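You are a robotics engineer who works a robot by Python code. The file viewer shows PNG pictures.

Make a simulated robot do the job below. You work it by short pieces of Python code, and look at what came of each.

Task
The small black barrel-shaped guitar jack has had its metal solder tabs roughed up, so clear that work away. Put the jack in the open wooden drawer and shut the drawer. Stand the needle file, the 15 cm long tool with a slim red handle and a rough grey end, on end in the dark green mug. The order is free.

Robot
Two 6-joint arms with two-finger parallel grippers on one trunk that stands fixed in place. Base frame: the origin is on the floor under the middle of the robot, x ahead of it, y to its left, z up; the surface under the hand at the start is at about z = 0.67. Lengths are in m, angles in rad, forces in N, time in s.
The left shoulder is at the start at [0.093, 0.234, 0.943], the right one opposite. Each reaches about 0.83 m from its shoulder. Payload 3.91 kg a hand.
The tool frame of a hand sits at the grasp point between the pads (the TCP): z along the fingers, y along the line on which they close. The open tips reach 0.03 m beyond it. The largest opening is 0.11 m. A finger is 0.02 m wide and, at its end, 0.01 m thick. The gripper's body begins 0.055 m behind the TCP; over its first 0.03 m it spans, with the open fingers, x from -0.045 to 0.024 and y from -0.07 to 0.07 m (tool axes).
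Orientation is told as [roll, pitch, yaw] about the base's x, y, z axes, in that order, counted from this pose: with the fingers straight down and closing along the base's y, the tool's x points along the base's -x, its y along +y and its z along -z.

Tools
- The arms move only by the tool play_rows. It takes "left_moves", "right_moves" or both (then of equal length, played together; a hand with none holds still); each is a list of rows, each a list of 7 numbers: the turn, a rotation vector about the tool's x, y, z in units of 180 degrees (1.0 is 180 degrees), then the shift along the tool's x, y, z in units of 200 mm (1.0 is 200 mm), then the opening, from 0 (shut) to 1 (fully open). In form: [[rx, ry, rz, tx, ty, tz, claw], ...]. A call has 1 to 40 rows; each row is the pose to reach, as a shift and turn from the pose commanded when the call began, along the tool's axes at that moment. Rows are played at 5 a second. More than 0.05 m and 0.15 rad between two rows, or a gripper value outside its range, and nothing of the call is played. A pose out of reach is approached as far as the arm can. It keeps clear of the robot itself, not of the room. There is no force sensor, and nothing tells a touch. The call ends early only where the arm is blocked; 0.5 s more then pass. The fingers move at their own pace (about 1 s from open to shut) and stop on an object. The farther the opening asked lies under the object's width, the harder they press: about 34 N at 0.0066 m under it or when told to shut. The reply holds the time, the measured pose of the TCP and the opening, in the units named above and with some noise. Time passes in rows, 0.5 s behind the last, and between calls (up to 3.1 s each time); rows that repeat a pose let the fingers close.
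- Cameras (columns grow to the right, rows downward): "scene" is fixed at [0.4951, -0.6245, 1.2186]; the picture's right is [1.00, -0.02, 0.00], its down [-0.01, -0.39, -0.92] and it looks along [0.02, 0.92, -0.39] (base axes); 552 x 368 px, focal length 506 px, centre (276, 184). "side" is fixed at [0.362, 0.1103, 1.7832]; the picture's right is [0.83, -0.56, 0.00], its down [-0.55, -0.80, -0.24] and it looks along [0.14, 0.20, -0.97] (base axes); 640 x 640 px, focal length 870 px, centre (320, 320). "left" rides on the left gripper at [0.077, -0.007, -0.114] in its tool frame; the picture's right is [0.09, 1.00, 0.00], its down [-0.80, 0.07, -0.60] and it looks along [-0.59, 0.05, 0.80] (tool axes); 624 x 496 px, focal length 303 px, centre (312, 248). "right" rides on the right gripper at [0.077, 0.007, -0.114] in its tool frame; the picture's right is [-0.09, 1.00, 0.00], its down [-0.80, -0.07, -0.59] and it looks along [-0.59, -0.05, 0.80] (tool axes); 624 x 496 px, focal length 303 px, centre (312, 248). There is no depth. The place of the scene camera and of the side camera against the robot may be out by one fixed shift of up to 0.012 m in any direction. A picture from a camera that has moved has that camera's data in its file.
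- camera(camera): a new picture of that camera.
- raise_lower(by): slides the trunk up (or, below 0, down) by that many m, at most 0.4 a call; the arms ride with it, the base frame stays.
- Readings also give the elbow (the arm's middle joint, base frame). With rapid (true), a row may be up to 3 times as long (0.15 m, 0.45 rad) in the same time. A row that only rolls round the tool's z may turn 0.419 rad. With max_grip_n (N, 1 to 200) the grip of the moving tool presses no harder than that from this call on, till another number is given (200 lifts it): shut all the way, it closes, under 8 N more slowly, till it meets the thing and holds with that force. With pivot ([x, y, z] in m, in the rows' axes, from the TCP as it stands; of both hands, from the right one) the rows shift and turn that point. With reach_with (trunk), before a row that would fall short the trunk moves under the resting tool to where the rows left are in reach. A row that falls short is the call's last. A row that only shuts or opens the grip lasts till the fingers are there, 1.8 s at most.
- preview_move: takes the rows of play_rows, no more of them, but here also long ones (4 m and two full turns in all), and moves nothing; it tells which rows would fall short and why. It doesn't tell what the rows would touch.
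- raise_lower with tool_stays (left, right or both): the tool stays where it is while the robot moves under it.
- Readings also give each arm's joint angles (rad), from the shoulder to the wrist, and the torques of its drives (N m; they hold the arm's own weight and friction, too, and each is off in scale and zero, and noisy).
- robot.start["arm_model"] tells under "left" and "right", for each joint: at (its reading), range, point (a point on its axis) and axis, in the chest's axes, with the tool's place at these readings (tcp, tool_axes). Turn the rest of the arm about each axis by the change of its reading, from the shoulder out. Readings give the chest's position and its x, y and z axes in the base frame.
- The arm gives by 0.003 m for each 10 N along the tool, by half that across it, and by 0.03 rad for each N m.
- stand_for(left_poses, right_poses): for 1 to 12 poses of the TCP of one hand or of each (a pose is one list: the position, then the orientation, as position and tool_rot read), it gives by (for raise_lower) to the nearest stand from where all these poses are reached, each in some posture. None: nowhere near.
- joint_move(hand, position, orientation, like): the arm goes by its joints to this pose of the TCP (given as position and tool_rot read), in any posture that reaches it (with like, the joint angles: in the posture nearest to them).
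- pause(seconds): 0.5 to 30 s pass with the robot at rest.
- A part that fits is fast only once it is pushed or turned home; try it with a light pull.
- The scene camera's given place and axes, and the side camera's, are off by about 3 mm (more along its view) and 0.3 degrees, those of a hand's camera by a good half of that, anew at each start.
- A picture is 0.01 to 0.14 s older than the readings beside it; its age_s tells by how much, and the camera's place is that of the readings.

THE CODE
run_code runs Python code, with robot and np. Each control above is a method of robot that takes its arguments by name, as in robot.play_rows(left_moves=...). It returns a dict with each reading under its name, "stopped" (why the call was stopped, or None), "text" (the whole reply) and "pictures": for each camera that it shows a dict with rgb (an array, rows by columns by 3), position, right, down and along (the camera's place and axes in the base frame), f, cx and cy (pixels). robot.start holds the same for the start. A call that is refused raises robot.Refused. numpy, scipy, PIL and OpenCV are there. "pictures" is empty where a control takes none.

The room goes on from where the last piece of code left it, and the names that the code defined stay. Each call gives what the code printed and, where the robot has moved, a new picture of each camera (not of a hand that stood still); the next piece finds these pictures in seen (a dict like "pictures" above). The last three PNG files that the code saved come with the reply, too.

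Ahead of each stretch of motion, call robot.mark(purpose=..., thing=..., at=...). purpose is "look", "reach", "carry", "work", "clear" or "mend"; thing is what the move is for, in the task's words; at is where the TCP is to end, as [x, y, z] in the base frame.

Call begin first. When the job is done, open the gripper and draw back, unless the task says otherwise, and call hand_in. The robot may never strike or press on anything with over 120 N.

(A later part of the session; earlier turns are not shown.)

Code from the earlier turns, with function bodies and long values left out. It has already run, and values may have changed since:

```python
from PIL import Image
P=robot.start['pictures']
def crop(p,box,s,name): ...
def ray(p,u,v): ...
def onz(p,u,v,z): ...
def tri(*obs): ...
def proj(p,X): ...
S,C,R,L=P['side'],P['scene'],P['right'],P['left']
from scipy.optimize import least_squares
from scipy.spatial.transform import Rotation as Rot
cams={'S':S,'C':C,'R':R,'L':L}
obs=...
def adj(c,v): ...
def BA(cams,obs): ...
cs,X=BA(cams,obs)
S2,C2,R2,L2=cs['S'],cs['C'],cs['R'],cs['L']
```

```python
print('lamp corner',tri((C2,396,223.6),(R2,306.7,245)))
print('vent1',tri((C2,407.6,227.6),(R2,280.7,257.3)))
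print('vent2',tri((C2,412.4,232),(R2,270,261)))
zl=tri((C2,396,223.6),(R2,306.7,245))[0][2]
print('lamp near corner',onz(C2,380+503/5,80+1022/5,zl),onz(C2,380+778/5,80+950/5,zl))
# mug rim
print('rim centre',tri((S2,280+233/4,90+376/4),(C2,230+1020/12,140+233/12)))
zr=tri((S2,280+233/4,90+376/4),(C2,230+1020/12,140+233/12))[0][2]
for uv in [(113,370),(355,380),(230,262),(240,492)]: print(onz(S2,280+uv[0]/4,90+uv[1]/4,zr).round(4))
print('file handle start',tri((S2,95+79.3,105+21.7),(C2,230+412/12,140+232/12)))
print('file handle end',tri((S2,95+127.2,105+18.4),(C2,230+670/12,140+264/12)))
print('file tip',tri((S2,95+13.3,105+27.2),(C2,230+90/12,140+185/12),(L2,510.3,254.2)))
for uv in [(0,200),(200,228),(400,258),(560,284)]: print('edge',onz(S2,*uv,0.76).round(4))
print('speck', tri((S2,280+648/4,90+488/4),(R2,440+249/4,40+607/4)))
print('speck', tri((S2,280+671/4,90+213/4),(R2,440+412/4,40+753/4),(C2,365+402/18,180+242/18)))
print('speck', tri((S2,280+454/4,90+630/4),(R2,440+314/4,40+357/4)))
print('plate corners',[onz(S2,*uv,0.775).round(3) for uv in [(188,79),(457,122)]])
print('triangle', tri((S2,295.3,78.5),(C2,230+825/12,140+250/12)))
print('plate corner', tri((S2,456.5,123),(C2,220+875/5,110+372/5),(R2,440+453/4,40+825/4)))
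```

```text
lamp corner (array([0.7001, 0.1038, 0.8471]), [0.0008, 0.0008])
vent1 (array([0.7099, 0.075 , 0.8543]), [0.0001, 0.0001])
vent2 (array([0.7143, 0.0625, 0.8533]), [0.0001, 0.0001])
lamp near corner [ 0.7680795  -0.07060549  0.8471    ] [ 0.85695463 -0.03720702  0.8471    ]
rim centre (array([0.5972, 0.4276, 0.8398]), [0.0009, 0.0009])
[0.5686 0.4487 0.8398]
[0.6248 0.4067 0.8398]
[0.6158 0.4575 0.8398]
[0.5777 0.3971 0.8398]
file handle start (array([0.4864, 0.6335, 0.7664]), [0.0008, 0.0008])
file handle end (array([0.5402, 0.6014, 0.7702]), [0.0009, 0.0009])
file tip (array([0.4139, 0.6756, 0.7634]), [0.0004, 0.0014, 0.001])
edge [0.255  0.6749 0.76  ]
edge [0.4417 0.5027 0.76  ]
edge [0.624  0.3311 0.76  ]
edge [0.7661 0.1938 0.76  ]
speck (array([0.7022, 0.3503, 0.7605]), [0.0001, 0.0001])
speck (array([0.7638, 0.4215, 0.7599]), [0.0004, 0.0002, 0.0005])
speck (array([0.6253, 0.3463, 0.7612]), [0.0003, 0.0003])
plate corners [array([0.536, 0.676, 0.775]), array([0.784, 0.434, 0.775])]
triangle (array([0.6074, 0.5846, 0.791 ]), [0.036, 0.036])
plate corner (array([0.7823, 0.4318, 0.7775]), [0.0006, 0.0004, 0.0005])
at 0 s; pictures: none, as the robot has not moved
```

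```python
import cv2
def st(s,t,z): return np.array([(s+t)/2**.5,(t-s)/2**.5,z])
def rect(p,z,s0,s1,t0,t1,res=0.0006,gam=0.6,grid=0.05):
    ss=np.arange(s0,s1,res);tt=np.arange(t1,t0,-res)
    Sg,Tg=np.meshgrid(ss,tt)
    W=np.stack([(Sg+Tg)/2**.5,(Tg-Sg)/2**.5,np.full_like(Sg,z)],-1)-p['position']
    d=W@p['along'];u=p['cx']+p['f']*(W@p['right'])/d-0.5;v=p['cy']+p['f']*(W@p['down'])/d-0.5
    im=cv2.remap(np.asarray(p['rgb']).astype(np.uint8),u.astype(np.float32),v.astype(np.float32),cv2.INTER_CUBIC)
    im=(255*(im/255.)**gam).astype(np.uint8).copy()
    for s in np.arange(np.ceil(s0/grid)*grid,s1,grid):
        x=int(round((s-s0)/res));cv2.line(im,(x,0),(x,12),(0,255,255),1);cv2.putText(im,'%.2f'%s,(x+2,24),0,0.4,(0,255,255))
    for t in np.arange(np.ceil(t0/grid)*grid,t1,grid):
        y=int(round((t1-t)/res));im[y,::6]=(0,255,255);cv2.putText(im,'%.2f'%t,(2,y-2),0,0.4,(0,255,255))
    return im
Image.fromarray(rect(S2,0.76,-0.3,0.55,0.55,0.95)).save('a.png')
Image.fromarray(rect(S2,0.735,-0.1,0.6,0.3,0.75)).save('b.png')
Image.fromarray(rect(C2,0.735,-0.3,0.7,0.3,0.8,res=0.0007)).save('c.png')
```

```text
Traceback (most recent call last):
  File "code8", line 16, in <module>
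    Image.fromarray(rect(S2,0.76,-0.3,0.55,0.55,0.95)).save('a.png')
                    ~~~~^^^^^^^^^^^^^^^^^^^^^^^^^^^^^
  File "code8", line 14, in rect
    y=int(round((t1-t)/res));im[y,::6]=(0,255,255);cv2.putText(im,'%.2f'%t,(2,y-2),0,0.4,(0,255,255))
                             ~~^^^^^^^
IndexError: index 667 is out of bounds for axis 0 with size 667
at 0 s; pictures: none, as the robot has not moved
```

```python
Image.fromarray(rect(S2,0.76,-0.3,0.55,0.555,0.955)).save('a.png')
Image.fromarray(rect(S2,0.735,-0.1,0.6,0.305,0.755)).save('b.png')
Image.fromarray(rect(C2,0.735,-0.3,0.7,0.305,0.805,res=0.0007)).save('c.png')
```

```text
at 0 s; pictures: a.png, b.png, c.png
```

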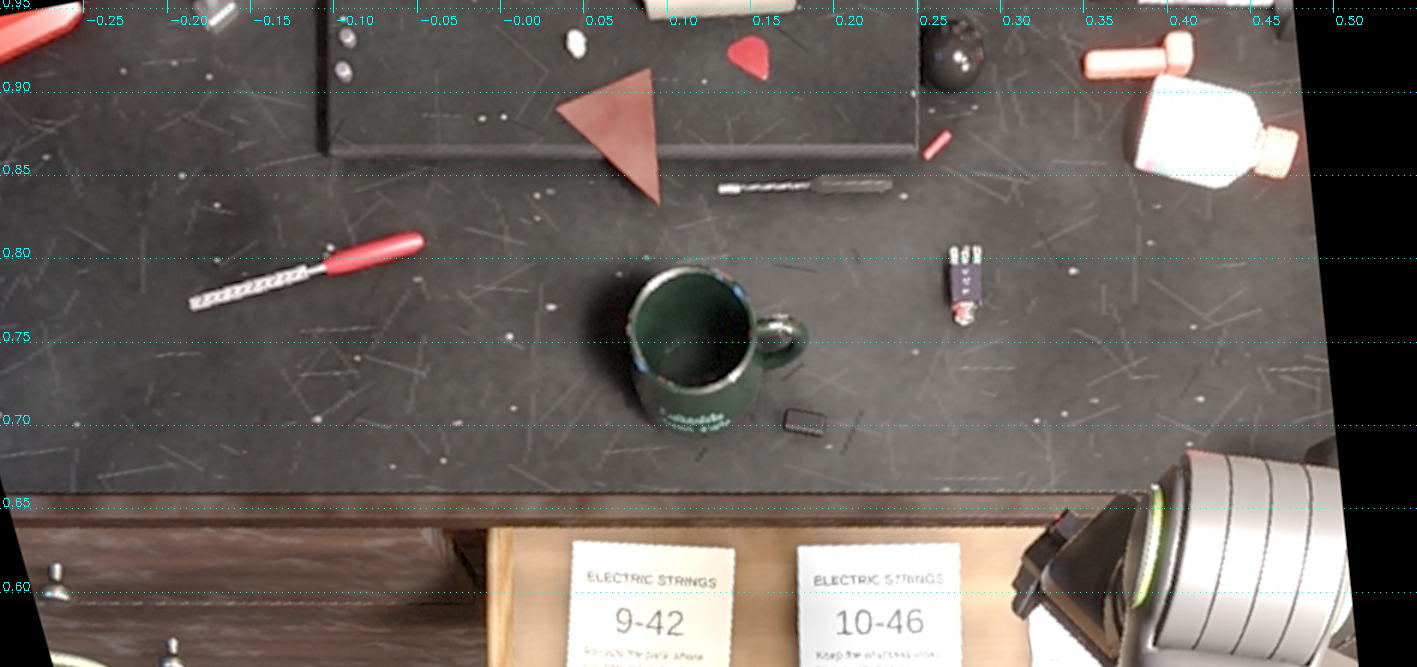

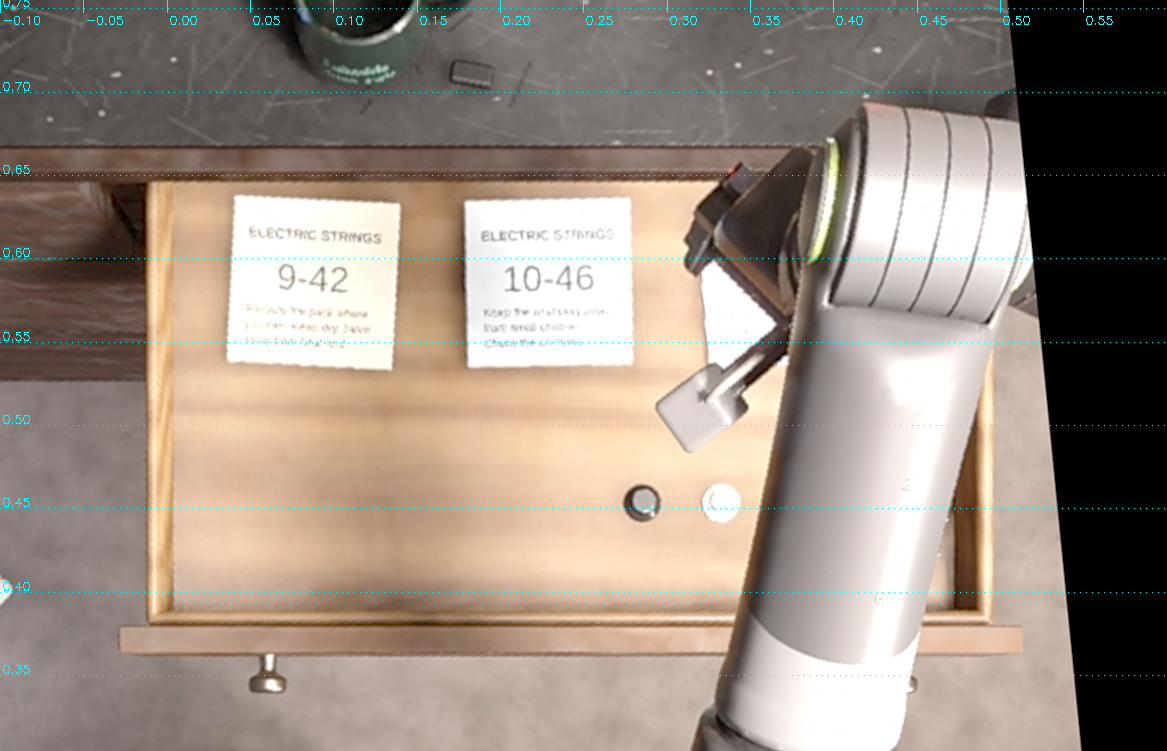

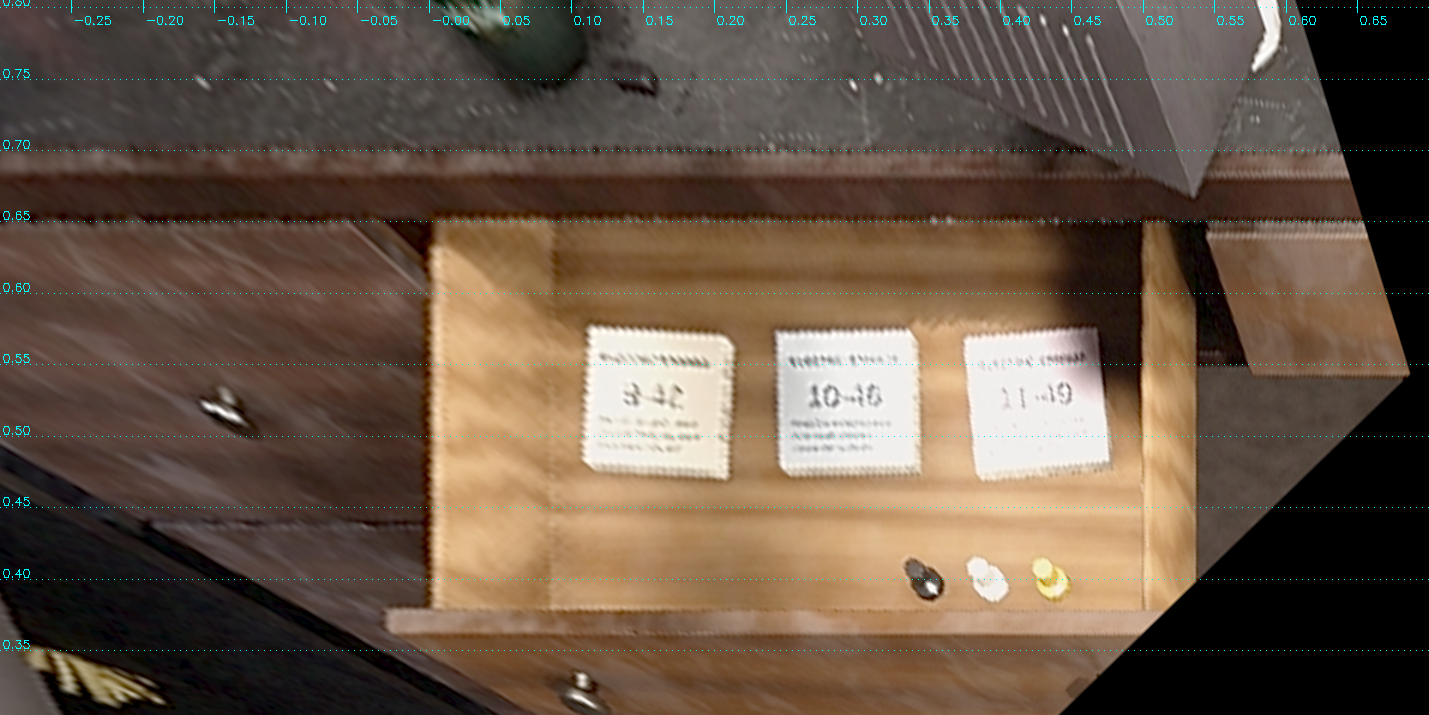

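```python
AM=robot.start['arm_model']
CH=np.array(robot.start['chest position']);CA=np.array(robot.start['chest axes']).T
R0=np.diag([-1.,1,-1])
def Rof(rpy): return Rot.from_euler('xyz',rpy).as_matrix()@R0
def rpyof(Rm): return Rot.from_matrix(Rm@R0).as_euler('xyz')
def Ryp(yaw,tilt,roll=0): return Rof(np.radians([roll,-tilt,yaw]))   # tilt>0: fingers point toward azimuth yaw
def FK(h,q,dz=0):
    m=AM[h];Rm=np.eye(3);t=np.zeros(3);pts=[]
    for i in range(7):
        p=np.array(m['point'][i]);a=np.array(m['axis'][i]);pts.append(Rm@p+t)
        if i==2: continue
        Ri=Rot.from_rotvec(a/np.linalg.norm(a)*(q[i]-m['at'][i])).as_matrix()
        t=Rm@(p-Ri@p)+t;Rm=Rm@Ri
    c=CH+[0,0,dz]
    return c+CA@(Rm@np.array(m['tcp'])+t),CA@Rm@np.array(m['tool_axes']).T,[c+CA@p for p in pts]
IDX=[0,1,3,4,5,6]
def IK(h,p,Rm,q0,dz=0):
    def f(x):
        q=np.zeros(7);q[IDX]=x;a,b,_=FK(h,q,dz)
        return np.r_[a-p,0.2*Rot.from_matrix(b@Rm.T).as_rotvec()]
    s=least_squares(f,np.array(q0)[IDX],method='lm');q=np.zeros(7);q[IDX]=s.x
    return q,np.linalg.norm(s.fun)
for h in('left','right'): print(FK(h,robot.start[h+'_joint angles'])[0],robot.start[h+'_position'])
from scipy.spatial.transform import Slerp
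def track(h,way,q0,n=6,dz=0,every=False):
    q=np.array(q0);rg=np.array(AM[h]['range'])
    for (p0,Ra),(p1,Rb) in zip(way[:-1],way[1:]):
        sl=Slerp([0,1],Rot.from_matrix([Ra,Rb]));mm=9;em=0
        for a in np.linspace(0,1,n+1)[1:]:
            q,e=IK(h,np.array(p0)*(1-a)+np.array(p1)*a,sl(a).as_matrix(),q,dz)
            mm=min(mm,np.min(np.minimum(q-rg[:,0],rg[:,1]-q)[IDX]));em=max(em,e)
        pts=FK(h,q,dz)[2]
        print(np.round(p1,3),'q',q[IDX].round(2),'margin %.2f err %.4f'%(mm,em),'elb',pts[3].round(2),'wr',pts[5].round(2))
    return q
qL=robot.start['left_joint angles'];qR=robot.start['right_joint angles']
pL=np.array(robot.start['left_position']);pR=np.array(robot.start['right_position'])
print('jack first')
way=[(pL,R0),([0.68,0.31,0.92],Ryp(47,25)),([0.735,0.342,0.85],Ryp(47,25)),([0.735,0.342,0.79],Ryp(47,25)),([0.70,0.31,0.85],Ryp(47,25)),(st(0.17,0.5,0.78),Ryp(20,25)),(st(0.17,0.5,0.70),Ryp(20,25)),(st(0.17,0.5,0.82),Ryp(20,25)),
([0.50,0.62,0.88],Ryp(-30,-25)),([0.52,0.61,0.79],Ryp(-30,-25)),([0.52,0.61,0.90],Ryp(-30,0)),([0.6,0.43,1.0],Ryp(-10,50)),([0.6,0.43,0.88],Ryp(-10,50))]
track('left',way,qL)
print('right')
way=[(pR,R0),(st(0.3,0.42,0.9),Ryp(25,20)),(st(0.27,0.31,0.78),Ryp(45,50)),(st(0.25,0.32,0.715),Ryp(45,60)),(st(0.25,0.62,0.715),Ryp(45,60))]
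track('right',way,qR)
```

```text
[0.23801472 0.35637589 1.01249422] [0.2411, 0.3617, 1.0107]
[0.5860227  0.11541269 0.99921659] [0.5895, 0.1187, 0.9956]
jack first
[0.68 0.31 0.92] q [-0.86  3.29  1.02 -0.14  0.96 -2.31] margin -0.72 err 0.0000 elb [0.34 0.22 1.16] wr [0.63 0.25 1.09]
[0.735 0.342 0.85 ] q [-1.2   3.28  0.6  -0.1   1.04 -2.36] margin -0.72 err 0.0000 elb [0.39 0.24 1.06] wr [0.68 0.28 1.02]
[0.735 0.342 0.79 ] q [-1.28  3.3   0.65 -0.09  0.92 -2.33] margin -0.74 err 0.0000 elb [0.4  0.24 1.04] wr [0.68 0.28 0.96]
[0.7  0.31 0.85] q [-1.01  3.32  0.97 -0.12  0.86 -2.28] margin -0.76 err 0.0000 elb [0.37 0.21 1.11] wr [0.65 0.25 1.02]
[0.474 0.233 0.78 ] q [-0.57  3.51  2.2   1.92  0.16 -4.55] margin -1.55 err 0.0000 elb [0.28 0.12 1.2 ] wr [0.4  0.21 0.95]
[0.474 0.233 0.7  ] q [-0.82  3.61  2.17  2.62  0.32 -5.16] margin -2.16 err 0.0000 elb [0.33 0.11 1.14] wr [0.4  0.21 0.87]
[0.474 0.233 0.82 ] q [-0.46  3.46  2.19  1.05  0.15 -3.72] margin -2.08 err 0.0000 elb [0.24 0.13 1.23] wr [0.4  0.21 0.99]
[0.5  0.62 0.88] q [-1.2   2.74  0.6  -0.41  1.6  -4.24] margin -1.24 err 0.0000 elb [0.33 0.42 1.08] wr [0.57 0.58 1.05]
[0.52 0.61 0.79] q [-1.41  2.81  0.55 -0.26  1.49 -4.2 ] margin -1.23 err 0.0000 elb [0.36 0.41 1.02] wr [0.59 0.57 0.96]
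[0.52 0.61 0.9 ] q [-1.    2.61  0.77 -0.2   1.4  -4.28] margin -1.27 err 0.0000 elb [0.29 0.44 1.12] wr [0.52 0.61 1.09]
[0.6  0.43 1.  ] q [-0.38  2.6   1.59  0.03  0.39 -3.84] margin -1.16 err 0.0000 elb [0.18 0.42 1.21] wr [0.46 0.46 1.12]
[0.6  0.43 0.88] q [-0.63  2.61  1.72  1.15  0.2  -5.  ] margin -2.00 err 0.0000 elb [0.23 0.43 1.18] wr [0.46 0.46 1.  ]
right
[0.509 0.085 0.9  ] q [ 1.21 -0.51  1.6  -0.21 -2.39  0.08] margin -0.39 err 0.0000 elb [ 0.34 -0.02  0.82] wr [0.45 0.06 1.08]
[0.41  0.028 0.78 ] q [-0.01 -1.37  2.37 -0.55 -1.69 -1.47] margin -0.97 err 0.0093 elb [0.1  0.11 0.87] wr [ 0.32 -0.08  0.9 ]
[0.403 0.049 0.715] q [-0.41 -1.37  2.28 -0.1  -1.59 -1.72] margin -0.97 err 0.0223 elb [0.1  0.1  0.86] wr [ 0.31 -0.09  0.8 ]
[0.615 0.262 0.715] q [-1.08 -2.06  0.92 -0.63 -0.34 -2.04] margin -1.66 err 0.0175 elb [0.28 0.04 0.97] wr [0.5  0.15 0.81]
at 0 s; pictures: none, as the robot has not moved
```

```python
def allIK(h,p,Rm,dz=0,N=40,seed=0,lim=True):
    rg=np.array(AM[h]['range']);rs=np.random.RandomState(seed);out=[]
    for _ in range(N):
        q0=rs.uniform(rg[:,0],rg[:,1]);q,e=IK(h,np.array(p),Rm,q0,dz)
        if e>1e-4: continue
        mid=rg.mean(1);q=(q-mid+np.pi)%(2*np.pi)-np.pi+mid;q[2]=0
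        mm=np.min(np.minimum(q-rg[:,0],rg[:,1]-q)[IDX])
        if (mm>0 or not lim) and not any(np.allclose(q,o[0],atol=0.02) for o in out): out.append((q,mm))
    return out
import time
t0=time.time()
keys={'jack':([0.735,0.342,0.79],Ryp(47,25)),'drawer':(st(0.17,0.5,0.70),Ryp(20,25)),'file':([0.52,0.61,0.79],Ryp(-30,-25)),'file0':([0.52,0.61,0.79],Ryp(-30,0)),'mug':([0.6,0.43,0.88],Ryp(-10,50))}
for dz in(-0.15,0,0.15,0.3):
    print('dz',dz)
    for k,(p,Rm) in keys.items():
        for q,mm in allIK('left',p,Rm,dz,N=25):
            print('  ',k,q[IDX].round(2),round(mm,2),'elb',FK('left',q,dz)[2][3].round(2))
print(time.time()-t0)
```

```text
dz -0.15
   jack [ 1.45  0.41  0.78 -0.01 -1.94  0.7 ] 0.07 elb [0.44 0.29 0.8 ]
   mug [ 1.03  1.1   1.62 -1.99  1.71 -2.98] 0.02 elb [0.3  0.51 0.76]
   mug [ 1.03  1.1   1.62  1.15 -1.71  0.16] 0.3 elb [0.3  0.51 0.76]
dz 0
   jack [ 1.14  0.35  0.96 -0.01 -1.8   0.77] 0.21 elb [0.42 0.3  0.83]
   mug [ 0.59  1.1   1.79 -2.03  1.37 -2.94] 0.06 elb [0.23 0.53 0.83]
   mug [ 0.59  1.1   1.79  1.11 -1.37  0.2 ] 0.64 elb [0.23 0.53 0.83]
dz 0.15
   jack [ 0.96  0.28  0.82 -0.05 -1.49  0.83] 0.52 elb [0.39 0.29 0.92]
   drawer [ 0.11 -0.08  2.   -0.23 -1.69  0.29] 0.32 elb [0.14 0.2  0.74]
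   file [ 0.81  0.78  0.7   0.22 -1.94 -0.99] 0.07 elb [0.32 0.45 0.95]
   file0 [ 0.58  0.95  0.99  0.81 -1.76 -0.85] 0.25 elb [0.25 0.5  0.94]
   file0 [ 0.58  0.95  0.99 -2.33  1.76  2.29] 0.25 elb [0.25 0.5  0.94]
   mug [ 0.32  0.91  1.76  0.92 -1.12  0.07] 0.75 elb [0.19 0.5  0.89]
dz 0.3
   drawer [ 0.02 -0.07  1.56 -0.23 -1.17  0.39] 0.33 elb [0.11 0.21 0.89]
   file0 [ 0.62  0.76  0.53 -2.48  1.37  2.09] 0.38 elb [0.28 0.46 1.05]
   file0 [ 0.62  0.76  0.53  0.66 -1.37 -1.05] 0.49 elb [0.28 0.46 1.05]
   mug [ 0.2   0.67  1.52 -2.32  0.87  2.94] 0.07 elb [0.17 0.45 0.97]
   mug [ 0.2   0.67  1.52  0.82 -0.87 -0.21] 1.0 elb [0.17 0.45 0.97]
32.137893199920654
at 0 s; pictures: none, as the robot has not moved
```

```python
def rodr(a,th):
    K=np.array([[0,-a[2],a[1]],[a[2],0,-a[0]],[-a[1],a[0],0]]);return np.eye(3)+np.sin(th)*K+(1-np.cos(th))*K@K
MM={h:dict(P=np.array(AM[h]['point']),A=np.array([np.array(a)/(np.linalg.norm(a) or 1) for a in AM[h]['axis']]),at=np.array(AM[h]['at']),tcp=np.array(AM[h]['tcp']),T=Rot.from_matrix(np.array(AM[h]['tool_axes']).T).as_matrix(),rg=np.array(AM[h]['range'])) for h in AM}
def FKJ(h,q,dz=0):
    m=MM[h];Rm=np.eye(3);t=np.zeros(3);pts=[];ax=[]
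    for i in range(7):
        p=m['P'][i];pts.append(Rm@p+t);ax.append(Rm@m['A'][i])
        if i==2: continue
        Ri=rodr(m['A'][i],q[i]-m['at'][i]);t=Rm@(p-Ri@p)+t;Rm=Rm@Ri
    c=CH+[0,0,dz]
    return c+CA@(Rm@m['tcp']+t),CA@Rm@m['T'],np.array(pts)@CA.T+c,np.array(ax)@CA.T
def FK(h,q,dz=0): return FKJ(h,q,dz)[:3]
def IK(h,p,Rm,q0,dz=0):
    q=np.array(q0,float)
    for it in range(40):
        a,b,pts,ax=FKJ(h,q,dz);e=np.r_[np.array(p)-a,0.2*Rot.from_matrix(Rm@b.T).as_rotvec()]
        if np.linalg.norm(e)<2e-5: break
        J=np.r_[np.cross(ax,a-pts).T,0.2*ax.T][:,IDX]
        d=J.T@np.linalg.solve(J@J.T+1e-5*np.eye(6),e);d*=min(1,0.4/np.abs(d).max());q[IDX]+=d
    return q,np.linalg.norm(e)
def marg(h,q): rg=MM[h]['rg'];return np.min(np.minimum(q-rg[:,0],rg[:,1]-q)[IDX])
for dz in(0.15,0.2,0.25):
    print('dz',dz)
    q0=IK('left',[0.50,0.625,0.88],Ryp(-30,0),[0.58,0.95,0,0.99,0.81,-1.76,-0.85],dz)[0];print(q0.round(2))
    way=[([0.50,0.625,0.88],Ryp(-30,0)),([0.512,0.618,0.792],Ryp(-30,0)),([0.515,0.60,0.88],Ryp(-30,10)),([0.55,0.47,0.98],Ryp(-15,60)),([0.575,0.43,0.99],Ryp(-10,75)),([0.59,0.43,0.89],Ryp(-10,75)),([0.54,0.43,0.91],Ryp(-10,75)),([0.6,0.3,0.94],Ryp(20,45)),([0.71,0.315,0.86],Ryp(47,25)),([0.737,0.344,0.79],Ryp(47,25)),([0.70,0.31,0.85],Ryp(47,25)),(st(0.13,0.5,0.78),Ryp(30,25)),(st(0.13,0.5,0.70),Ryp(30,25))]
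    track('left',way,q0,dz=dz)
print('push')
for dz in(0.15,0.2,0.25,0.3):
  for s in(0.0,0.11,0.18):
    for yaw,ta in((45,0),(45,20),(45,35),(20,20),(0,30)):
        q,e=IK('left',st(s,0.335,0.735),Ryp(yaw,ta),[0.0,-0.08,0,2,-0.23,-1.69,0.29],dz)
        print(dz,s,yaw,ta,q[IDX].round(2),'%.2f'%marg('left',q),'%.4f'%e,FK('left',q,dz)[2][3].round(2))
```

```text
wr [0.51 0.62 0.98]
[0.515 0.6   0.88 ] q [ 0.48  1.07  1.16  1.09 -1.7  -0.75] margin 0.31 err 0.0000 elb [0.22 0.53 1.01] wr [0.49 0.62 1.07]
[0.55 0.47 0.98] q [ 0.04  1.31  1.84  1.31 -0.63  0.02] margin 0.45 err 0.0000 elb [0.11 0.57 1.05] wr [0.39 0.51 1.07]
[0.575 0.43  0.99 ] q [ 0.09  1.08  1.93  0.8  -0.54  0.34] margin 0.58 err 0.0000 elb [0.12 0.54 0.98] wr [0.39 0.46 1.04]
[0.59 0.43 0.89] q [ 0.07  0.81  1.74  0.9  -0.45 -0.08] margin 0.61 err 0.0000 elb [0.12 0.49 0.9 ] wr [0.41 0.46 0.94]
[0.54 0.43 0.91] q [-0.08  0.96  1.92  0.74 -0.39  0.24] margin 0.60 err 0.0000 elb [0.08 0.52 0.94] wr [0.36 0.46 0.96]
[0.6  0.3  0.94] q [ 0.54  0.26  1.97 -0.05 -1.78  0.42] margin 0.23 err 0.0000 elb [0.29 0.31 0.86] wr [0.47 0.25 1.07]
[0.71  0.315 0.86 ] q [ 0.89  0.24  1.06 -0.08 -1.66  0.84] margin 0.23 err 0.0000 elb [0.38 0.28 0.95] wr [0.66 0.26 1.03]
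[0.737 0.344 0.79 ] q [ 0.96  0.26  0.67 -0.07 -1.33  0.86] margin 0.39 err 0.0000 elb [0.39 0.28 0.97] wr [0.68 0.29 0.96]
[0.7  0.31 0.85] q [ 0.85  0.23  1.11 -0.1  -1.67  0.85] margin 0.33 err 0.0000 elb [0.37 0.28 0.93] wr [0.65 0.25 1.02]
[0.445 0.262 0.78 ] q [ 0.1  -0.03  2.13 -0.26 -1.84  0.43] margin 0.13 err 0.0000 elb [0.13 0.22 0.79] wr [0.38 0.22 0.95]
[0.445 0.262 0.7  ] q [-0.01 -0.05  1.94 -0.26 -1.55  0.47] margin 0.22 err 0.0000 elb [0.1  0.22 0.79] wr [0.38 0.22 0.87]
dz 0.25
[ 0.51  0.98  0.    1.01  0.86 -1.73 -0.86]
[0.512 0.618 0.792] q [ 0.55  0.85  0.77  0.73 -1.53 -0.96] margin 0.31 err 0.0000 elb [0.26 0.48 1.01] wr [0.51 0.62 0.98]
[0.515 0.6   0.88 ] q [ 0.44  1.    1.11  1.04 -1.61 -0.79] margin 0.40 err 0.0000 elb [0.21 0.52 1.03] wr [0.49 0.62 1.07]
[0.55 0.47 0.98] q [ 0.02  1.17  1.8   1.25 -0.63 -0.08] margin 0.52 err 0.0000 elb [0.1  0.56 1.05] wr [0.39 0.51 1.07]
[0.575 0.43  0.99 ] q [ 0.05  0.96  1.87  0.81 -0.49  0.18] margin 0.64 err 0.0000 elb [0.11 0.52 0.99] wr [0.39 0.46 1.04]
[0.59 0.43 0.89] q [ 0.06  0.72  1.63  1.04 -0.38 -0.33] margin 0.68 err 0.0000 elb [0.12 0.46 0.93] wr [0.41 0.46 0.94]
[0.54 0.43 0.91] q [-0.09  0.83  1.82  0.88 -0.34 -0.05] margin 0.70 err 0.0000 elb [0.07 0.49 0.95] wr [0.36 0.46 0.96]
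[0.6  0.3  0.94] q [ 0.44  0.22  1.92 -0.09 -1.63  0.41] margin 0.38 err 0.0000 elb [0.25 0.3  0.89] wr [0.47 0.25 1.07]
[0.71  0.315 0.86 ] q [ 0.85  0.22  0.97 -0.1  -1.53  0.87] margin 0.37 err 0.0000 elb [0.37 0.27 0.98] wr [0.66 0.26 1.03]
[0.737 0.344 0.79 ] q [ 1.    0.24  0.42 -0.09 -1.12  0.89] margin 0.38 err 0.0000 elb [0.4  0.27 1.03] wr [0.68 0.29 0.96]
[0.7  0.31 0.85] q [ 0.81  0.2   1.02 -0.12 -1.54  0.87] margin 0.47 err 0.0000 elb [0.36 0.27 0.97] wr [0.65 0.25 1.02]
[0.445 0.262 0.78 ] q [ 0.02 -0.04  2.02 -0.26 -1.65  0.45] margin 0.30 err 0.0000 elb [0.11 0.22 0.84] wr [0.38 0.22 0.95]
[0.445 0.262 0.7  ] q [-0.04 -0.05  1.79 -0.26 -1.38  0.5 ] margin 0.35 err 0.0000 elb [0.09 0.22 0.84] wr [0.38 0.22 0.87]
push
0.15 0.0 45 0 [-0.25 -0.07  2.56 -0.08 -2.31  0.65] -0.30 0.0000 [0.01 0.21 0.74]
0.15 0.0 45 20 [-0.55 -0.61  2.6  -0.56 -1.59  0.11] -0.21 0.0000 [-0.03  0.03  0.83]
0.15 0.0 45 35 [-0.97 -1.12  2.54 -0.28 -0.83 -0.41] -0.72 0.0000 [ 0.02 -0.09  0.96]
0.15 0.0 20 20 [-0.56 -0.38  2.64 -0.28 -1.71 -0.12] -0.13 0.0000 [-0.06  0.1   0.8 ]
0.15 0.0 0 30 [-0.7  -0.18  2.64  0.06 -1.46 -0.29] -0.13 0.0000 [-0.12  0.16  0.81]
0.15 0.11 45 0 [-0.07 -0.5   2.32 -0.6  -2.15  0.37] -0.15 0.0000 [0.08 0.07 0.78]
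0.15 0.11 45 20 [-0.52 -1.18  2.34 -0.91 -1.13 -0.05] -0.78 0.0000 [ 0.06 -0.09  0.95]
0.15 0.11 45 35 [-0.51 -1.04  2.33 -1.33 -0.84  0.51] -0.63 0.1144 [ 0.04 -0.07  0.91]
0.15 0.11 20 20 [-0.46 -0.97  2.42 -0.68 -1.37 -0.43] -0.56 0.0000 [ 0.04 -0.06  0.89]
0.15 0.11 0 30 [-0.56 -0.84  2.48 -0.31 -1.34 -0.78] -0.44 0.0000 [ 0.   -0.03  0.87]
0.15 0.18 45 0 [ 0.05 -0.6   2.13 -0.7  -2.07  0.45] -0.20 0.0000 [0.11 0.04 0.8 ]
0.15 0.18 45 20 [-0.38 -1.19  2.14 -1.11 -1.12  0.18] -0.79 0.0000 [ 0.08 -0.09  0.95]
0.15 0.18 45 35 [-0.61 -1.4   2.11 -1.34 -0.52  0.35] -1.00 0.0807 [ 0.1  -0.11  1.01]
0.15 0.18 20 20 [-0.37 -1.1   2.22 -0.86 -1.22 -0.34] -0.70 0.0000 [ 0.06 -0.08  0.93]
0.15 0.18 0 30 [-0.53 -1.13  2.31 -0.49 -1.13 -0.89] -0.72 0.0000 [ 0.05 -0.08  0.94]
0.2 0.0 45 0 [-0.36 -0.1   2.42 -0.09 -2.07  0.62] -0.06 0.0000 [-0.02  0.2   0.8 ]
0.2 0.0 45 20 [-0.62 -0.52  2.45 -0.47 -1.44  0.24] -0.12 0.0000 [-0.06  0.05  0.87]
0.2 0.0 45 35 [-0.87 -0.81  2.39 -0.46 -0.83  0.03] -0.40 0.0000 [-0.05 -0.03  0.95]
0.2 0.0 20 20 [-0.63 -0.34  2.48 -0.22 -1.49 -0.06] 0.03 0.0000 [-0.09  0.1   0.85]
0.2 0.0 0 30 [-0.75 -0.18  2.48  0.09 -1.25 -0.31] 0.04 0.0000 [-0.13  0.15  0.87]
0.2 0.11 45 0 [-0.16 -0.46  2.21 -0.49 -1.99  0.46] -0.05 0.0000 [0.05 0.08 0.82]
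0.2 0.11 45 20 [-0.48 -0.9   2.23 -0.82 -1.22  0.18] -0.50 0.0000 [ 0.02 -0.04  0.93]
0.2 0.11 45 35 [-0.86 -1.28  2.16 -0.78 -0.47 -0.08] -0.88 0.0221 [ 0.07 -0.1   1.03]
0.2 0.11 20 20 [-0.48 -0.79  2.29 -0.58 -1.33 -0.26] -0.38 0.0000 [ 0.01 -0.02  0.9 ]
0.2 0.11 0 30 [-0.58 -0.68  2.34 -0.23 -1.22 -0.63] -0.28 0.0000 [-0.03  0.01  0.89]
0.2 0.18 45 0 [-0.03 -0.55  2.02 -0.59 -1.93  0.53] -0.15 0.0000 [0.09 0.05 0.84]
0.2 0.18 45 20 [-0.33 -0.95  2.04 -0.98 -1.22  0.35] -0.54 0.0000 [ 0.05 -0.05  0.93]
0.2 0.18 45 35 [-0.74 -1.34  1.98 -1.19 -0.42  0.28] -0.94 0.0151 [ 0.09 -0.1   1.05]
0.2 0.18 20 20 [-0.36 -0.89  2.11 -0.75 -1.25 -0.16] -0.49 0.0000 [ 0.04 -0.04  0.92]
0.2 0.18 0 30 [-0.48 -0.87  2.18 -0.42 -1.11 -0.65] -0.47 0.0000 [ 0.02 -0.04  0.92]
0.25 0.0 45 0 [-0.42 -0.11  2.27 -0.08 -1.86  0.62] 0.14 0.0000 [-0.04  0.19  0.86]
0.25 0.0 45 20 [-0.64 -0.43  2.29 -0.43 -1.31  0.37] -0.03 0.0000 [-0.08  0.08  0.91]
0.25 0.0 45 35 [-0.81 -0.62  2.22 -0.54 -0.8   0.31] -0.22 0.0000 [-0.08  0.02  0.96]
0.25 0.0 20 20 [-0.66 -0.29  2.32 -0.19 -1.32  0.  ] 0.11 0.0000 [-0.1   0.12  0.9 ]
0.25 0.0 0 30 [-0.76 -0.16  2.3   0.1  -1.08 -0.32] 0.21 0.0000 [-0.14  0.16  0.92]
0.25 0.11 45 0 [-0.21 -0.4   2.08 -0.4  -1.83  0.54] -0.00 0.0000 [0.04 0.1  0.87]
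0.25 0.11 45 20 [-0.46 -0.73  2.09 -0.74 -1.21  0.36] -0.32 0.0000 [ 0.   -0.    0.94]
0.25 0.11 45 35 [-0.67 -0.91  2.03 -0.9  -0.68  0.37] -0.51 0.0000 [-0.   -0.05  0.99]
0.25 0.11 20 20 [-0.48 -0.64  2.15 -0.5  -1.25 -0.1 ] -0.24 0.0000 [-0.01  0.02  0.92]
0.25 0.11 0 30 [-0.58 -0.55  2.18 -0.18 -1.09 -0.5 ] -0.15 0.0000 [-0.05  0.04  0.92]
0.25 0.18 45 0 [-0.07 -0.49  1.9  -0.5  -1.79  0.61] -0.09 0.0000 [0.08 0.07 0.88]
0.25 0.18 45 20 [-0.31 -0.78  1.91 -0.89 -1.22  0.51] -0.38 0.0000 [ 0.04 -0.01  0.94]
0.25 0.18 45 35 [-0.5  -0.94  1.85 -1.18 -0.73  0.62] -0.54 0.0000 [ 0.03 -0.05  0.99]
0.25 0.18 20 20 [-0.35 -0.74  1.98 -0.67 -1.21 -0.01] -0.33 0.0000 [ 0.03 -0.    0.93]
0.25 0.18 0 30 [-0.46 -0.7   2.04 -0.37 -1.04 -0.48] -0.30 0.0000 [0.   0.   0.93]
0.3 0.0 45 0 [-0.44 -0.1   2.11 -0.07 -1.68  0.63] 0.30 0.0000 [-0.05  0.19  0.91]
0.3 0.0 45 20 [-0.62 -0.35  2.12 -0.41 -1.19  0.49] 0.05 0.0000 [-0.08  0.1   0.95]
0.3 0.0 45 35 [-0.75 -0.49  2.05 -0.62 -0.75  0.54] -0.09 0.0000 [-0.09  0.05  0.99]
0.3 0.0 20 20 [-0.65 -0.24  2.15 -0.17 -1.16  0.07] 0.16 0.0000 [-0.1   0.14  0.95]
0.3 0.0 0 30 [-0.73 -0.14  2.13  0.11 -0.92 -0.31] 0.26 0.0000 [-0.13  0.17  0.96]
0.3 0.11 45 0 [-0.24 -0.35  1.93 -0.33 -1.68  0.61] 0.06 0.0000 [0.03 0.11 0.91]
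0.3 0.11 45 20 [-0.43 -0.59  1.94 -0.69 -1.16  0.52] -0.19 0.0000 [-0.01  0.04  0.96]
0.3 0.11 45 35 [-0.57 -0.71  1.87 -0.96 -0.73  0.65] -0.31 0.0000 [-0.02 -0.    0.99]
0.3 0.11 20 20 [-0.46 -0.52  1.99 -0.45 -1.15  0.03] -0.12 0.0000 [-0.02  0.05  0.95]
0.3 0.11 0 30 [-0.55 -0.45  2.02 -0.15 -0.96 -0.4 ] -0.05 0.0000 [-0.05  0.07  0.95]
0.3 0.18 45 0 [-0.09 -0.43  1.76 -0.43 -1.66  0.69] -0.03 0.0000 [0.07 0.09 0.92]
0.3 0.18 45 20 [-0.28 -0.65  1.77 -0.83 -1.18  0.65] -0.25 0.0000 [0.03 0.02 0.96]
0.3 0.18 45 35 [-0.41 -0.75  1.7  -1.16 -0.8   0.84] -0.35 0.0000 [ 0.02 -0.01  0.99]
0.3 0.18 20 20 [-0.32 -0.61  1.84 -0.61 -1.13  0.13] -0.21 0.0000 [0.02 0.03 0.96]
0.3 0.18 0 30 [-0.43 -0.57  1.89 -0.33 -0.93 -0.34] -0.17 0.0000 [-0.01  0.04  0.96]
at 0 s; pictures: none, as the robot has not moved
```

```python
for dz in(0.0,0.1,0.2):
  for s in(0.30,0.36,0.43):
    for yaw,ta in((45,30),(45,50),(45,70),(65,50),(65,70)):
        out=[]
        q=[0.3,-0.1,0,2,0.2,-1.2,0.]
        for t in(0.325,0.47,0.62):
            q,e=IK('right',st(s,t,0.725),Ryp(yaw,ta),q,dz)
            out.append('%s %.2f %.3f'%(q[IDX].round(1),marg('right',q),e))
        print(dz,s,yaw,ta,' | '.join(out))
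```

```text
0.0 0.3 45 30 [ 0.3 -0.9  2.1 -0.6 -1.9 -1. ] -0.49 0.000 | [ 0.7 -0.6  1.6 -0.3 -1.8 -0.5] -0.25 0.000 | [ 1.3 -0.5  0.5  0.1 -1.2 -0.1] -0.05 0.000
0.0 0.3 45 50 [ 0.  -1.   2.3 -0.2 -1.7 -1.1] -0.56 0.000 | [ 0.4 -0.7  1.7 -0.2 -1.5 -0.7] -0.34 0.000 | [ 1.  -0.5  1.  -0.  -1.1 -0.2] -0.12 0.000
0.0 0.3 45 70 [-0.2 -0.9  2.3  0.3 -1.5 -1.2] -0.49 0.000 | [ 0.2 -0.8  1.8  0.1 -1.1 -0.9] -0.37 0.000 | [ 0.8 -0.6  1.1  0.1 -0.7 -0.5] -0.16 0.000
0.0 0.3 65 50 [ 0.3 -0.5  2.2  0.2 -2.  -0.9] -0.14 0.000 | [ 0.6 -0.5  1.7  0.2 -1.6 -0.8] -0.12 0.000 | [ 1.1 -0.4  0.8  0.4 -1.1 -0.6] -0.01 0.000
0.0 0.3 65 70 [ 0.1 -0.4  2.2  0.6 -1.7 -0.9] -0.03 0.000 | [ 0.4 -0.5  1.7  0.5 -1.4 -0.9] -0.09 0.000 | [ 0.9 -0.4  1.   0.7 -0.9 -0.9] -0.01 0.000
0.0 0.36 45 30 [ 0.5 -0.5  2.1 -0.2 -2.1 -0.6] -0.11 0.000 | [ 0.8 -0.5  1.5 -0.1 -1.8 -0.4] -0.05 0.000 | [ 1.4 -0.3  0.4  0.2 -1.2 -0.2] 0.05 0.000
0.0 0.36 45 50 [ 0.3 -0.5  2.2  0.1 -1.8 -0.7] -0.06 0.000 | [ 0.6 -0.5  1.7  0.  -1.5 -0.5] -0.09 0.000 | [ 1.  -0.4  0.9  0.1 -1.  -0.3] 0.01 0.000
0.0 0.36 45 70 [ 0.1 -0.4  2.2  0.4 -1.4 -0.8] -0.02 0.000 | [ 0.4 -0.5  1.7  0.3 -1.2 -0.7] -0.10 0.000 | [ 0.8 -0.4  1.   0.3 -0.7 -0.5] -0.02 0.000
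0.0 0.36 65 50 [ 0.4 -0.2  2.1  0.6 -1.9 -0.6] 0.10 0.000 | [ 0.7 -0.3  1.6  0.4 -1.6 -0.7] 0.08 0.000 | [ 1.2 -0.3  0.7  0.6 -1.1 -0.7] 0.11 0.000
0.0 0.36 65 70 [ 0.3 -0.1  2.1  0.9 -1.5 -0.7] 0.27 0.000 | [ 0.5 -0.3  1.6  0.7 -1.3 -0.8] 0.11 0.000 | [ 1.  -0.3  0.8  0.8 -0.9 -1. ] 0.12 0.000
0.0 0.43 45 30 [ 0.6 -0.2  2.   0.2 -2.1 -0.4] -0.09 0.000 | [ 0.9 -0.3  1.4  0.1 -1.8 -0.4] 0.15 0.000 | [ 1.4 -0.2  0.3  0.3 -1.1 -0.3] 0.17 0.022
0.0 0.43 45 50 [ 0.4 -0.1  2.1  0.4 -1.7 -0.4] 0.26 0.000 | [ 0.7 -0.3  1.6  0.2 -1.5 -0.5] 0.14 0.000 | [ 1.1 -0.3  0.7  0.3 -1.  -0.4] 0.15 0.000
0.0 0.43 45 70 [ 0.2 -0.1  2.1  0.7 -1.3 -0.5] 0.33 0.000 | [ 0.5 -0.3  1.6  0.5 -1.1 -0.6] 0.14 0.000 | [ 0.9 -0.3  0.9  0.5 -0.7 -0.6] 0.13 0.000
0.0 0.43 65 50 [ 0.5  0.1  1.9  0.8 -1.8 -0.6] 0.24 0.000 | [ 0.8 -0.1  1.4  0.6 -1.5 -0.7] 0.27 0.000 | [ 1.3 -0.2  0.3  0.8 -1.  -0.9] 0.24 0.000
0.0 0.43 65 70 [ 0.4  0.1  1.9  1.1 -1.4 -0.7] 0.52 0.000 | [ 0.6 -0.1  1.5  0.9 -1.3 -0.8] 0.31 0.000 | [ 1.1 -0.2  0.5  1.1 -0.9 -1.2] 0.25 0.000
0.1 0.3 45 30 [ 0.  -0.9  2.  -0.5 -1.6 -1. ] -0.46 0.000 | [ 0.5 -0.6  1.5 -0.3 -1.5 -0.5] -0.25 0.000 | [ 1.2 -0.5  0.4  0.  -1.  -0.1] -0.06 0.007
0.1 0.3 45 50 [-0.1 -0.8  2.1 -0.  -1.4 -1.2] -0.41 0.000 | [ 0.3 -0.7  1.6 -0.1 -1.2 -0.8] -0.29 0.000 | [ 0.9 -0.5  0.7 -0.  -0.8 -0.3] -0.10 0.000
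0.1 0.3 45 70 [-0.3 -0.7  2.1  0.5 -1.2 -1.3] -0.27 0.000 | [ 0.1 -0.7  1.6  0.3 -0.9 -1.1] -0.25 0.000 | [ 0.7 -0.5  0.8  0.3 -0.4 -0.7] -0.11 0.000
0.1 0.3 65 50 [ 0.1 -0.5  2.   0.3 -1.7 -1.1] -0.11 0.000 | [ 0.4 -0.5  1.5  0.2 -1.4 -0.9] -0.10 0.000 | [ 1.  -0.4  0.6  0.5 -0.9 -0.8] -0.00 0.000
0.1 0.3 65 70 [-0.  -0.4  2.   0.7 -1.4 -1.2] 0.02 0.000 | [ 0.3 -0.4  1.5  0.6 -1.2 -1.1] -0.04 0.000 | [ 0.9 -0.4  0.6  0.9 -0.7 -1.2] 0.02 0.000
0.1 0.36 45 30 [ 0.3 -0.5  2.  -0.2 -1.8 -0.8] -0.10 0.000 | [ 0.6 -0.5  1.4 -0.1 -1.5 -0.5] -0.06 0.000 | [ 1.3 -0.4  0.3  0.1 -1.  -0.2] 0.04 0.024
0.1 0.36 45 50 [ 0.1 -0.5  2.   0.2 -1.5 -0.8] -0.05 0.000 | [ 0.4 -0.5  1.5  0.1 -1.2 -0.6] -0.07 0.000 | [ 1.  -0.4  0.6  0.2 -0.8 -0.4] 0.01 0.000
0.1 0.36 45 70 [-0.1 -0.4  2.   0.6 -1.2 -1. ] 0.03 0.000 | [ 0.3 -0.4  1.5  0.4 -0.9 -0.9] -0.05 0.000 | [ 0.8 -0.4  0.7  0.6 -0.4 -0.8] 0.01 0.000
0.1 0.36 65 50 [ 0.2 -0.2  1.9  0.5 -1.7 -0.9] 0.16 0.000 | [ 0.5 -0.3  1.4  0.4 -1.4 -0.9] 0.08 0.000 | [ 1.2 -0.3  0.3  0.7 -0.8 -1. ] 0.11 0.000
0.1 0.36 65 70 [ 0.1 -0.1  1.9  0.9 -1.4 -1. ] 0.25 0.000 | [ 0.4 -0.3  1.4  0.8 -1.1 -1.1] 0.13 0.000 | [ 1.  -0.3  0.4  1.2 -0.7 -1.5] 0.13 0.000
0.1 0.43 45 30 [ 0.4 -0.2  1.9  0.1 -1.8 -0.6] 0.19 0.000 | [ 0.7 -0.3  1.3  0.1 -1.5 -0.5] 0.12 0.000 | [ 1.2 -0.3  0.5  0.1 -1.1 -0.2] 0.15 0.039
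0.1 0.43 45 50 [ 0.2 -0.2  1.9  0.4 -1.5 -0.6] 0.25 0.000 | [ 0.5 -0.3  1.4  0.3 -1.2 -0.6] 0.13 0.000 | [ 1.2 -0.3  0.4  0.5 -0.6 -0.6] 0.14 0.000
0.1 0.43 45 70 [ 0.1 -0.1  1.9  0.8 -1.1 -0.8] 0.30 0.000 | [ 0.4 -0.2  1.4  0.6 -0.9 -0.8] 0.16 0.000 | [ 1.  -0.3  0.5  0.9 -0.4 -1.1] 0.14 0.000
0.1 0.43 65 50 [ 0.3 -0.   1.8  0.7 -1.6 -0.8] 0.40 0.000 | [ 0.6 -0.1  1.3  0.6 -1.3 -0.9] 0.25 0.000 | [ 1.1 -0.2  0.5  0.6 -0.9 -0.9] 0.22 0.028
0.1 0.43 65 70 [ 0.2  0.1  1.7  1.1 -1.3 -1. ] 0.46 0.000 | [ 0.6 -0.1  1.2  1.  -1.1 -1.1] 0.30 0.000 | [ 1.  -0.2  0.4  1.2 -0.7 -1.4] 0.25 0.025
0.2 0.3 45 30 [-0.1 -0.7  1.8 -0.3 -1.4 -1. ] -0.29 0.000 | [ 0.4 -0.6  1.2 -0.3 -1.2 -0.5] -0.17 0.000 | [ 1.  -0.4  0.4 -0.1 -0.9 -0.1] -0.04 0.055
0.2 0.3 45 50 [-0.2 -0.6  1.9  0.2 -1.2 -1.1] -0.20 0.000 | [ 0.2 -0.6  1.4  0.  -0.9 -0.8] -0.17 0.000 | [ 1.3 -0.4 -0.3  0.3 -0.1 -0.4] -0.29 0.015
0.2 0.3 45 70 [-0.3 -0.5  1.8  0.7 -0.9 -1.4] -0.07 0.000 | [ 0.1 -0.5  1.3  0.6 -0.6 -1.3] -0.11 0.000 | [ 1.  -0.4  0.   2.7 -0.2 -3. ] -0.03 0.028
0.2 0.3 65 50 [-0.  -0.4  1.8  0.4 -1.4 -1.2] -0.01 0.000 | [ 0.4 -0.4  1.3  0.3 -1.1 -1.1] -0.03 0.000 | [ 0.9 -0.4  0.5  0.3 -0.6 -0.8] 0.03 0.045
0.2 0.3 65 70 [-0.1 -0.3  1.7  0.9 -1.2 -1.4] 0.11 0.000 | [ 0.3 -0.4  1.2  0.9 -0.9 -1.4] 0.04 0.000 | [ 0.9 -0.3  0.4  1.2 -0.4 -1.6] 0.05 0.043
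0.2 0.36 45 30 [ 0.1 -0.4  1.8 -0.1 -1.5 -0.8] -0.04 0.000 | [ 0.5 -0.4  1.2 -0.1 -1.3 -0.5] -0.02 0.000 | [ 1.1 -0.4  0.4 -0.  -0.9 -0.2] 0.05 0.065
0.2 0.36 45 50 [-0.  -0.4  1.8  0.3 -1.2 -0.9] 0.03 0.000 | [ 0.4 -0.4  1.3  0.2 -1.  -0.7] -0.01 0.000 | [ 0.9 -0.4  0.5  0.  -0.5 -0.3] 0.04 0.032
0.2 0.36 45 70 [-0.1 -0.3  1.7  0.8 -0.9 -1.2] 0.12 0.000 | [ 0.3 -0.4  1.2  0.7 -0.7 -1.2] 0.04 0.000 | [ 0.9 -0.3  0.2  1.9 -0.2 -2.1] 0.05 0.026
0.2 0.36 65 50 [ 0.1 -0.2  1.7  0.6 -1.4 -1.1] 0.19 0.000 | [ 0.5 -0.3  1.2  0.5 -1.1 -1. ] 0.11 0.000 | [ 1.  -0.3  0.4  0.5 -0.6 -0.8] 0.12 0.067
0.2 0.36 65 70 [ 0.1 -0.1  1.6  1.  -1.2 -1.3] 0.28 0.000 | [ 0.4 -0.2  1.1  1.  -0.9 -1.4] 0.17 0.000 | [ 0.9 -0.2  0.3  1.4 -0.4 -1.7] 0.16 0.072
0.2 0.43 45 30 [ 0.3 -0.2  1.7  0.1 -1.5 -0.7] 0.20 0.000 | [ 0.7 -0.3  1.   0.1 -1.2 -0.5] 0.14 0.000 | [ 1.2 -0.2  0.2  0.1 -0.8 -0.2] 0.15 0.088
0.2 0.43 45 50 [ 0.1 -0.1  1.7  0.5 -1.2 -0.8] 0.26 0.000 | [ 0.5 -0.2  1.2  0.4 -0.9 -0.7] 0.16 0.000 | [ 1.  -0.2  0.3  0.2 -0.5 -0.4] 0.16 0.068
0.2 0.43 45 70 [ 0.  -0.1  1.6  1.  -0.9 -1.2] 0.31 0.000 | [ 0.4 -0.2  1.1  0.9 -0.6 -1.2] 0.19 0.000 | [ 1.  -0.2  0.1  2.2 -0.2 -2.3] 0.06 0.053
0.2 0.43 65 50 [ 0.2 -0.   1.6  0.7 -1.4 -1.1] 0.38 0.000 | [ 0.6 -0.1  1.   0.7 -1.1 -1.1] 0.26 0.000 | [ 1.1 -0.2  0.2  0.6 -0.6 -1. ] 0.16 0.100
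0.2 0.43 65 70 [ 0.2  0.   1.4  1.2 -1.1 -1.4] 0.44 0.000 | [ 0.6 -0.1  0.9  1.2 -0.9 -1.5] 0.31 0.000 | [ 1.  -0.2  0.1  1.6 -0.5 -1.9] 0.08 0.084
at 0 s; pictures: none, as the robot has not moved
```

```python
def pose6(p,Rm): return [float(x) for x in np.r_[p,rpyof(Rm)]]
A=[pose6([0.737,0.344,0.79],Ryp(47,28)),pose6([0.512,0.618,0.792],Ryp(-30,0)),pose6([0.59,0.43,0.89],Ryp(-10,75)),pose6(st(0.12,0.5,0.70),Ryp(30,28))]
print(robot.stand_for(left_poses=A)['text'])
for s,yaw,ta in((0.01,0,25),(0.01,20,20),(0.01,45,15),(0.01,10,30),(0.11,0,15),(0.11,-20,25)):
    print(s,yaw,ta,robot.stand_for(left_poses=A+[pose6(st(s,0.33,0.735),Ryp(yaw,ta)),pose6(st(s,0.34,0.79),Ryp(yaw,ta))])['text'])
dz=0.24
for name,p,Rm,q0 in(('jack',[0.69,0.30,0.90],Ryp(47,28),[0.85,0.22,0,0.97,-0.1,-1.53,0.87]),('file',[0.49,0.61,0.92],Ryp(-30,0),[0.51,0.98,0,1.01,0.86,-1.73,-0.86])):
    q1,e=IK('left',p,Rm,q0,dz);print(name,q1.round(2))
    pa=FK('left',qL,dz)[0];dd=(np.array(p)-pa)/np.linalg.norm(np.array(p)-pa)
    for a in np.linspace(0,1,11):
        q=np.array(qL)*(1-a)+q1*a;x,Rm_,pts=FK('left',q,dz)
        print('  ',x.round(2),'dev %.2f'%np.linalg.norm(np.cross(x-pa,dd)),'z',Rm_[:,2].round(2),'wr',pts[5].round(2),'elb',pts[3].round(2))
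```

```text
by: 0.1
0.01 0 25 by: None
0.01 20 20 by: None
0.01 45 15 by: None
0.01 10 30 by: None
0.11 0 15 by: None
0.11 -20 25 by: None
jack [ 0.82  0.19  0.    1.22 -0.17 -1.71  0.85]
   [0.24 0.36 1.25] dev 0.00 z [ 0.  0. -1.] wr [0.24 0.36 1.44] elb [0.05 0.55 1.33]
   [0.3  0.29 1.28] dev 0.08 z [ 0.17 -0.49 -0.86] wr [0.27 0.39 1.44] elb [0.1  0.57 1.29]
   [0.36 0.26 1.34] dev 0.17 z [ 0.26 -0.84 -0.47] wr [0.31 0.42 1.43] elb [0.15 0.57 1.25]
   [0.42 0.26 1.41] dev 0.25 z [ 0.32 -0.95  0.03] wr [0.36 0.44 1.4 ] elb [0.19 0.57 1.2 ]
   [0.49 0.3  1.46] dev 0.32 z [ 0.42 -0.77  0.48] wr [0.41 0.45 1.37] elb [0.24 0.55 1.16]
   [0.56 0.37 1.46] dev 0.37 z [ 0.56 -0.4   0.72] wr [0.46 0.45 1.33] elb [0.27 0.52 1.11]
   [0.64 0.44 1.41] dev 0.39 z [0.73 0.02 0.69] wr [0.51 0.44 1.28] elb [0.31 0.49 1.07]
   [0.71 0.48 1.3 ] dev 0.36 z [0.85 0.36 0.38] wr [0.55 0.41 1.23] elb [0.33 0.44 1.04]
   [0.75 0.46 1.15] dev 0.28 z [ 0.85  0.51 -0.09] wr [0.59 0.37 1.17] elb [0.35 0.39 1.  ]
   [0.74 0.4  1.01] dev 0.15 z [ 0.67  0.48 -0.56] wr [0.61 0.31 1.12] elb [0.36 0.33 0.98]
   [0.69 0.3  0.9 ] dev 0.00 z [ 0.32  0.34 -0.88] wr [0.63 0.23 1.07] elb [0.36 0.27 0.96]
file [ 0.49  1.06  0.    1.18  0.96 -1.84 -0.75]
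   [0.24 0.36 1.25] dev 0.00 z [ 0.  0. -1.] wr [0.24 0.36 1.44] elb [0.05 0.55 1.33]
   [0.29 0.29 1.28] dev 0.08 z [ 0.11 -0.5  -0.86] wr [0.27 0.39 1.45] elb [0.08 0.56 1.31]
   [0.34 0.25 1.35] dev 0.16 z [ 0.21 -0.85 -0.47] wr [0.3  0.42 1.44] elb [0.1  0.57 1.29]
   [0.4  0.27 1.43] dev 0.24 z [ 0.35 -0.94  0.01] wr [0.33 0.45 1.43] elb [0.12 0.57 1.26]
   [0.46 0.34 1.49] dev 0.32 z [ 0.54 -0.73  0.42] wr [0.36 0.48 1.41] elb [0.15 0.58 1.23]
   [0.53 0.45 1.49] dev 0.39 z [ 0.74 -0.32  0.59] wr [0.39 0.51 1.38] elb [0.16 0.57 1.2 ]
   [0.59 0.56 1.42] dev 0.41 z [0.89 0.12 0.45] wr [0.42 0.54 1.34] elb [0.18 0.57 1.17]
   [0.61 0.65 1.3 ] dev 0.36 z [0.9  0.44 0.05] wr [0.44 0.57 1.29] elb [0.19 0.57 1.14]
   [0.6  0.68 1.15] dev 0.26 z [ 0.74  0.51 -0.45] wr [0.46 0.59 1.24] elb [0.21 0.56 1.11]
   [0.56 0.66 1.02] dev 0.13 z [ 0.41  0.33 -0.85] wr [0.48 0.6  1.18] elb [0.21 0.54 1.08]
   [0.49 0.61 0.92] dev 0.00 z [-0.  0. -1.] wr [0.49 0.61 1.11] elb [0.22 0.53 1.04]
at 0 s; pictures: scene, side
```

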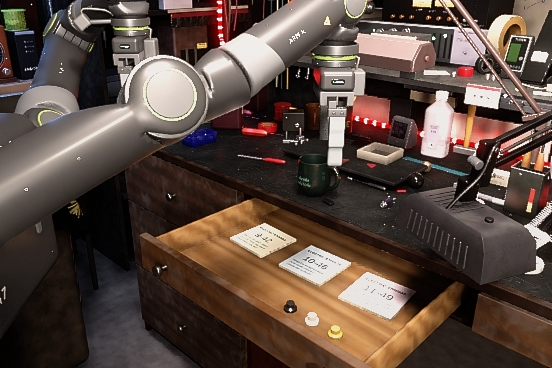

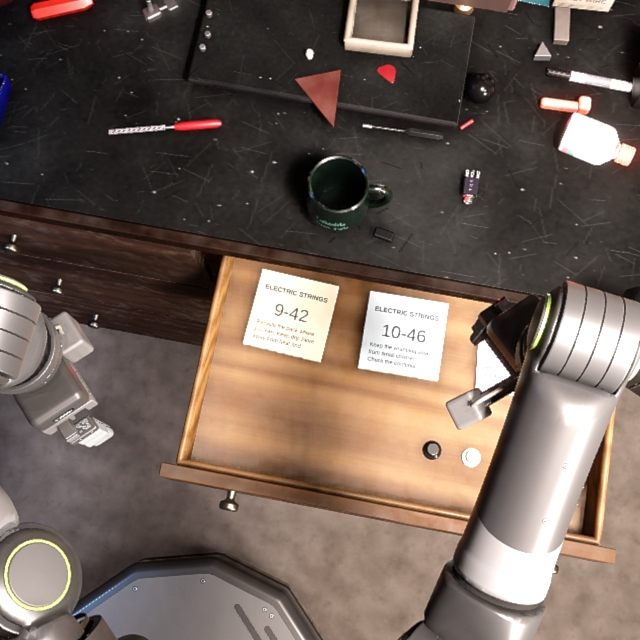

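```python
for s,yaw,ta in((0.01,0,25),(0.01,20,20),(0.01,45,15),(0.01,45,0),(0.01,0,0),(0.01,-30,30),(0.01,-45,45),(0.11,0,15),(0.11,-20,25),(0.11,0,0),(0.11,-45,30),(0.11,-45,50),(0.18,-45,45)):
    print('L',s,yaw,ta,robot.stand_for(left_poses=[pose6(st(s,0.335,0.735),Ryp(yaw,ta))])['text'],robot.stand_for(left_poses=[pose6(st(s,0.335,0.735),Ryp(yaw,ta)),pose6(st(s,0.34,0.79),Ryp(yaw,ta))])['text'])
for s,yaw,ta in((0.36,65,60),(0.39,55,55),(0.43,45,50),(0.47,45,60),(0.3,70,70)):
    print('R',s,yaw,ta,robot.stand_for(right_poses=[pose6(st(s,t,0.72),Ryp(yaw,ta)) for t in(0.325,0.47,0.62)])['text'])
```

```text
L 0.01 0 25 by: 0.4 by: 0.4
L 0.01 20 20 by: 0.5 by: 0.5
L 0.01 45 15 by: 0.5 by: 0.5
L 0.01 45 0 by: 0.3 by: 0.3
L 0.01 0 0 by: 0.3 by: 0.3
L 0.01 -30 30 by: 0.2 by: 0.3
L 0.01 -45 45 by: 0.2 by: 0.2
L 0.11 0 15 by: 0.5 by: None
L 0.11 -20 25 by: 0.5 by: 0.5
L 0.11 0 0 by: 0.5 by: 0.5
L 0.11 -45 30 by: 0.2 by: 0.2
L 0.11 -45 50 by: 0.2 by: 0.2
L 0.18 -45 45 by: 0.3 by: 0.4
R 0.36 65 60 by: -0.1
R 0.39 55 55 by: -0.1
R 0.43 45 50 by: -0.1
R 0.47 45 60 by: -0.1
R 0.3 70 70 by: -0.2
at 0 s; pictures: scene, side
```

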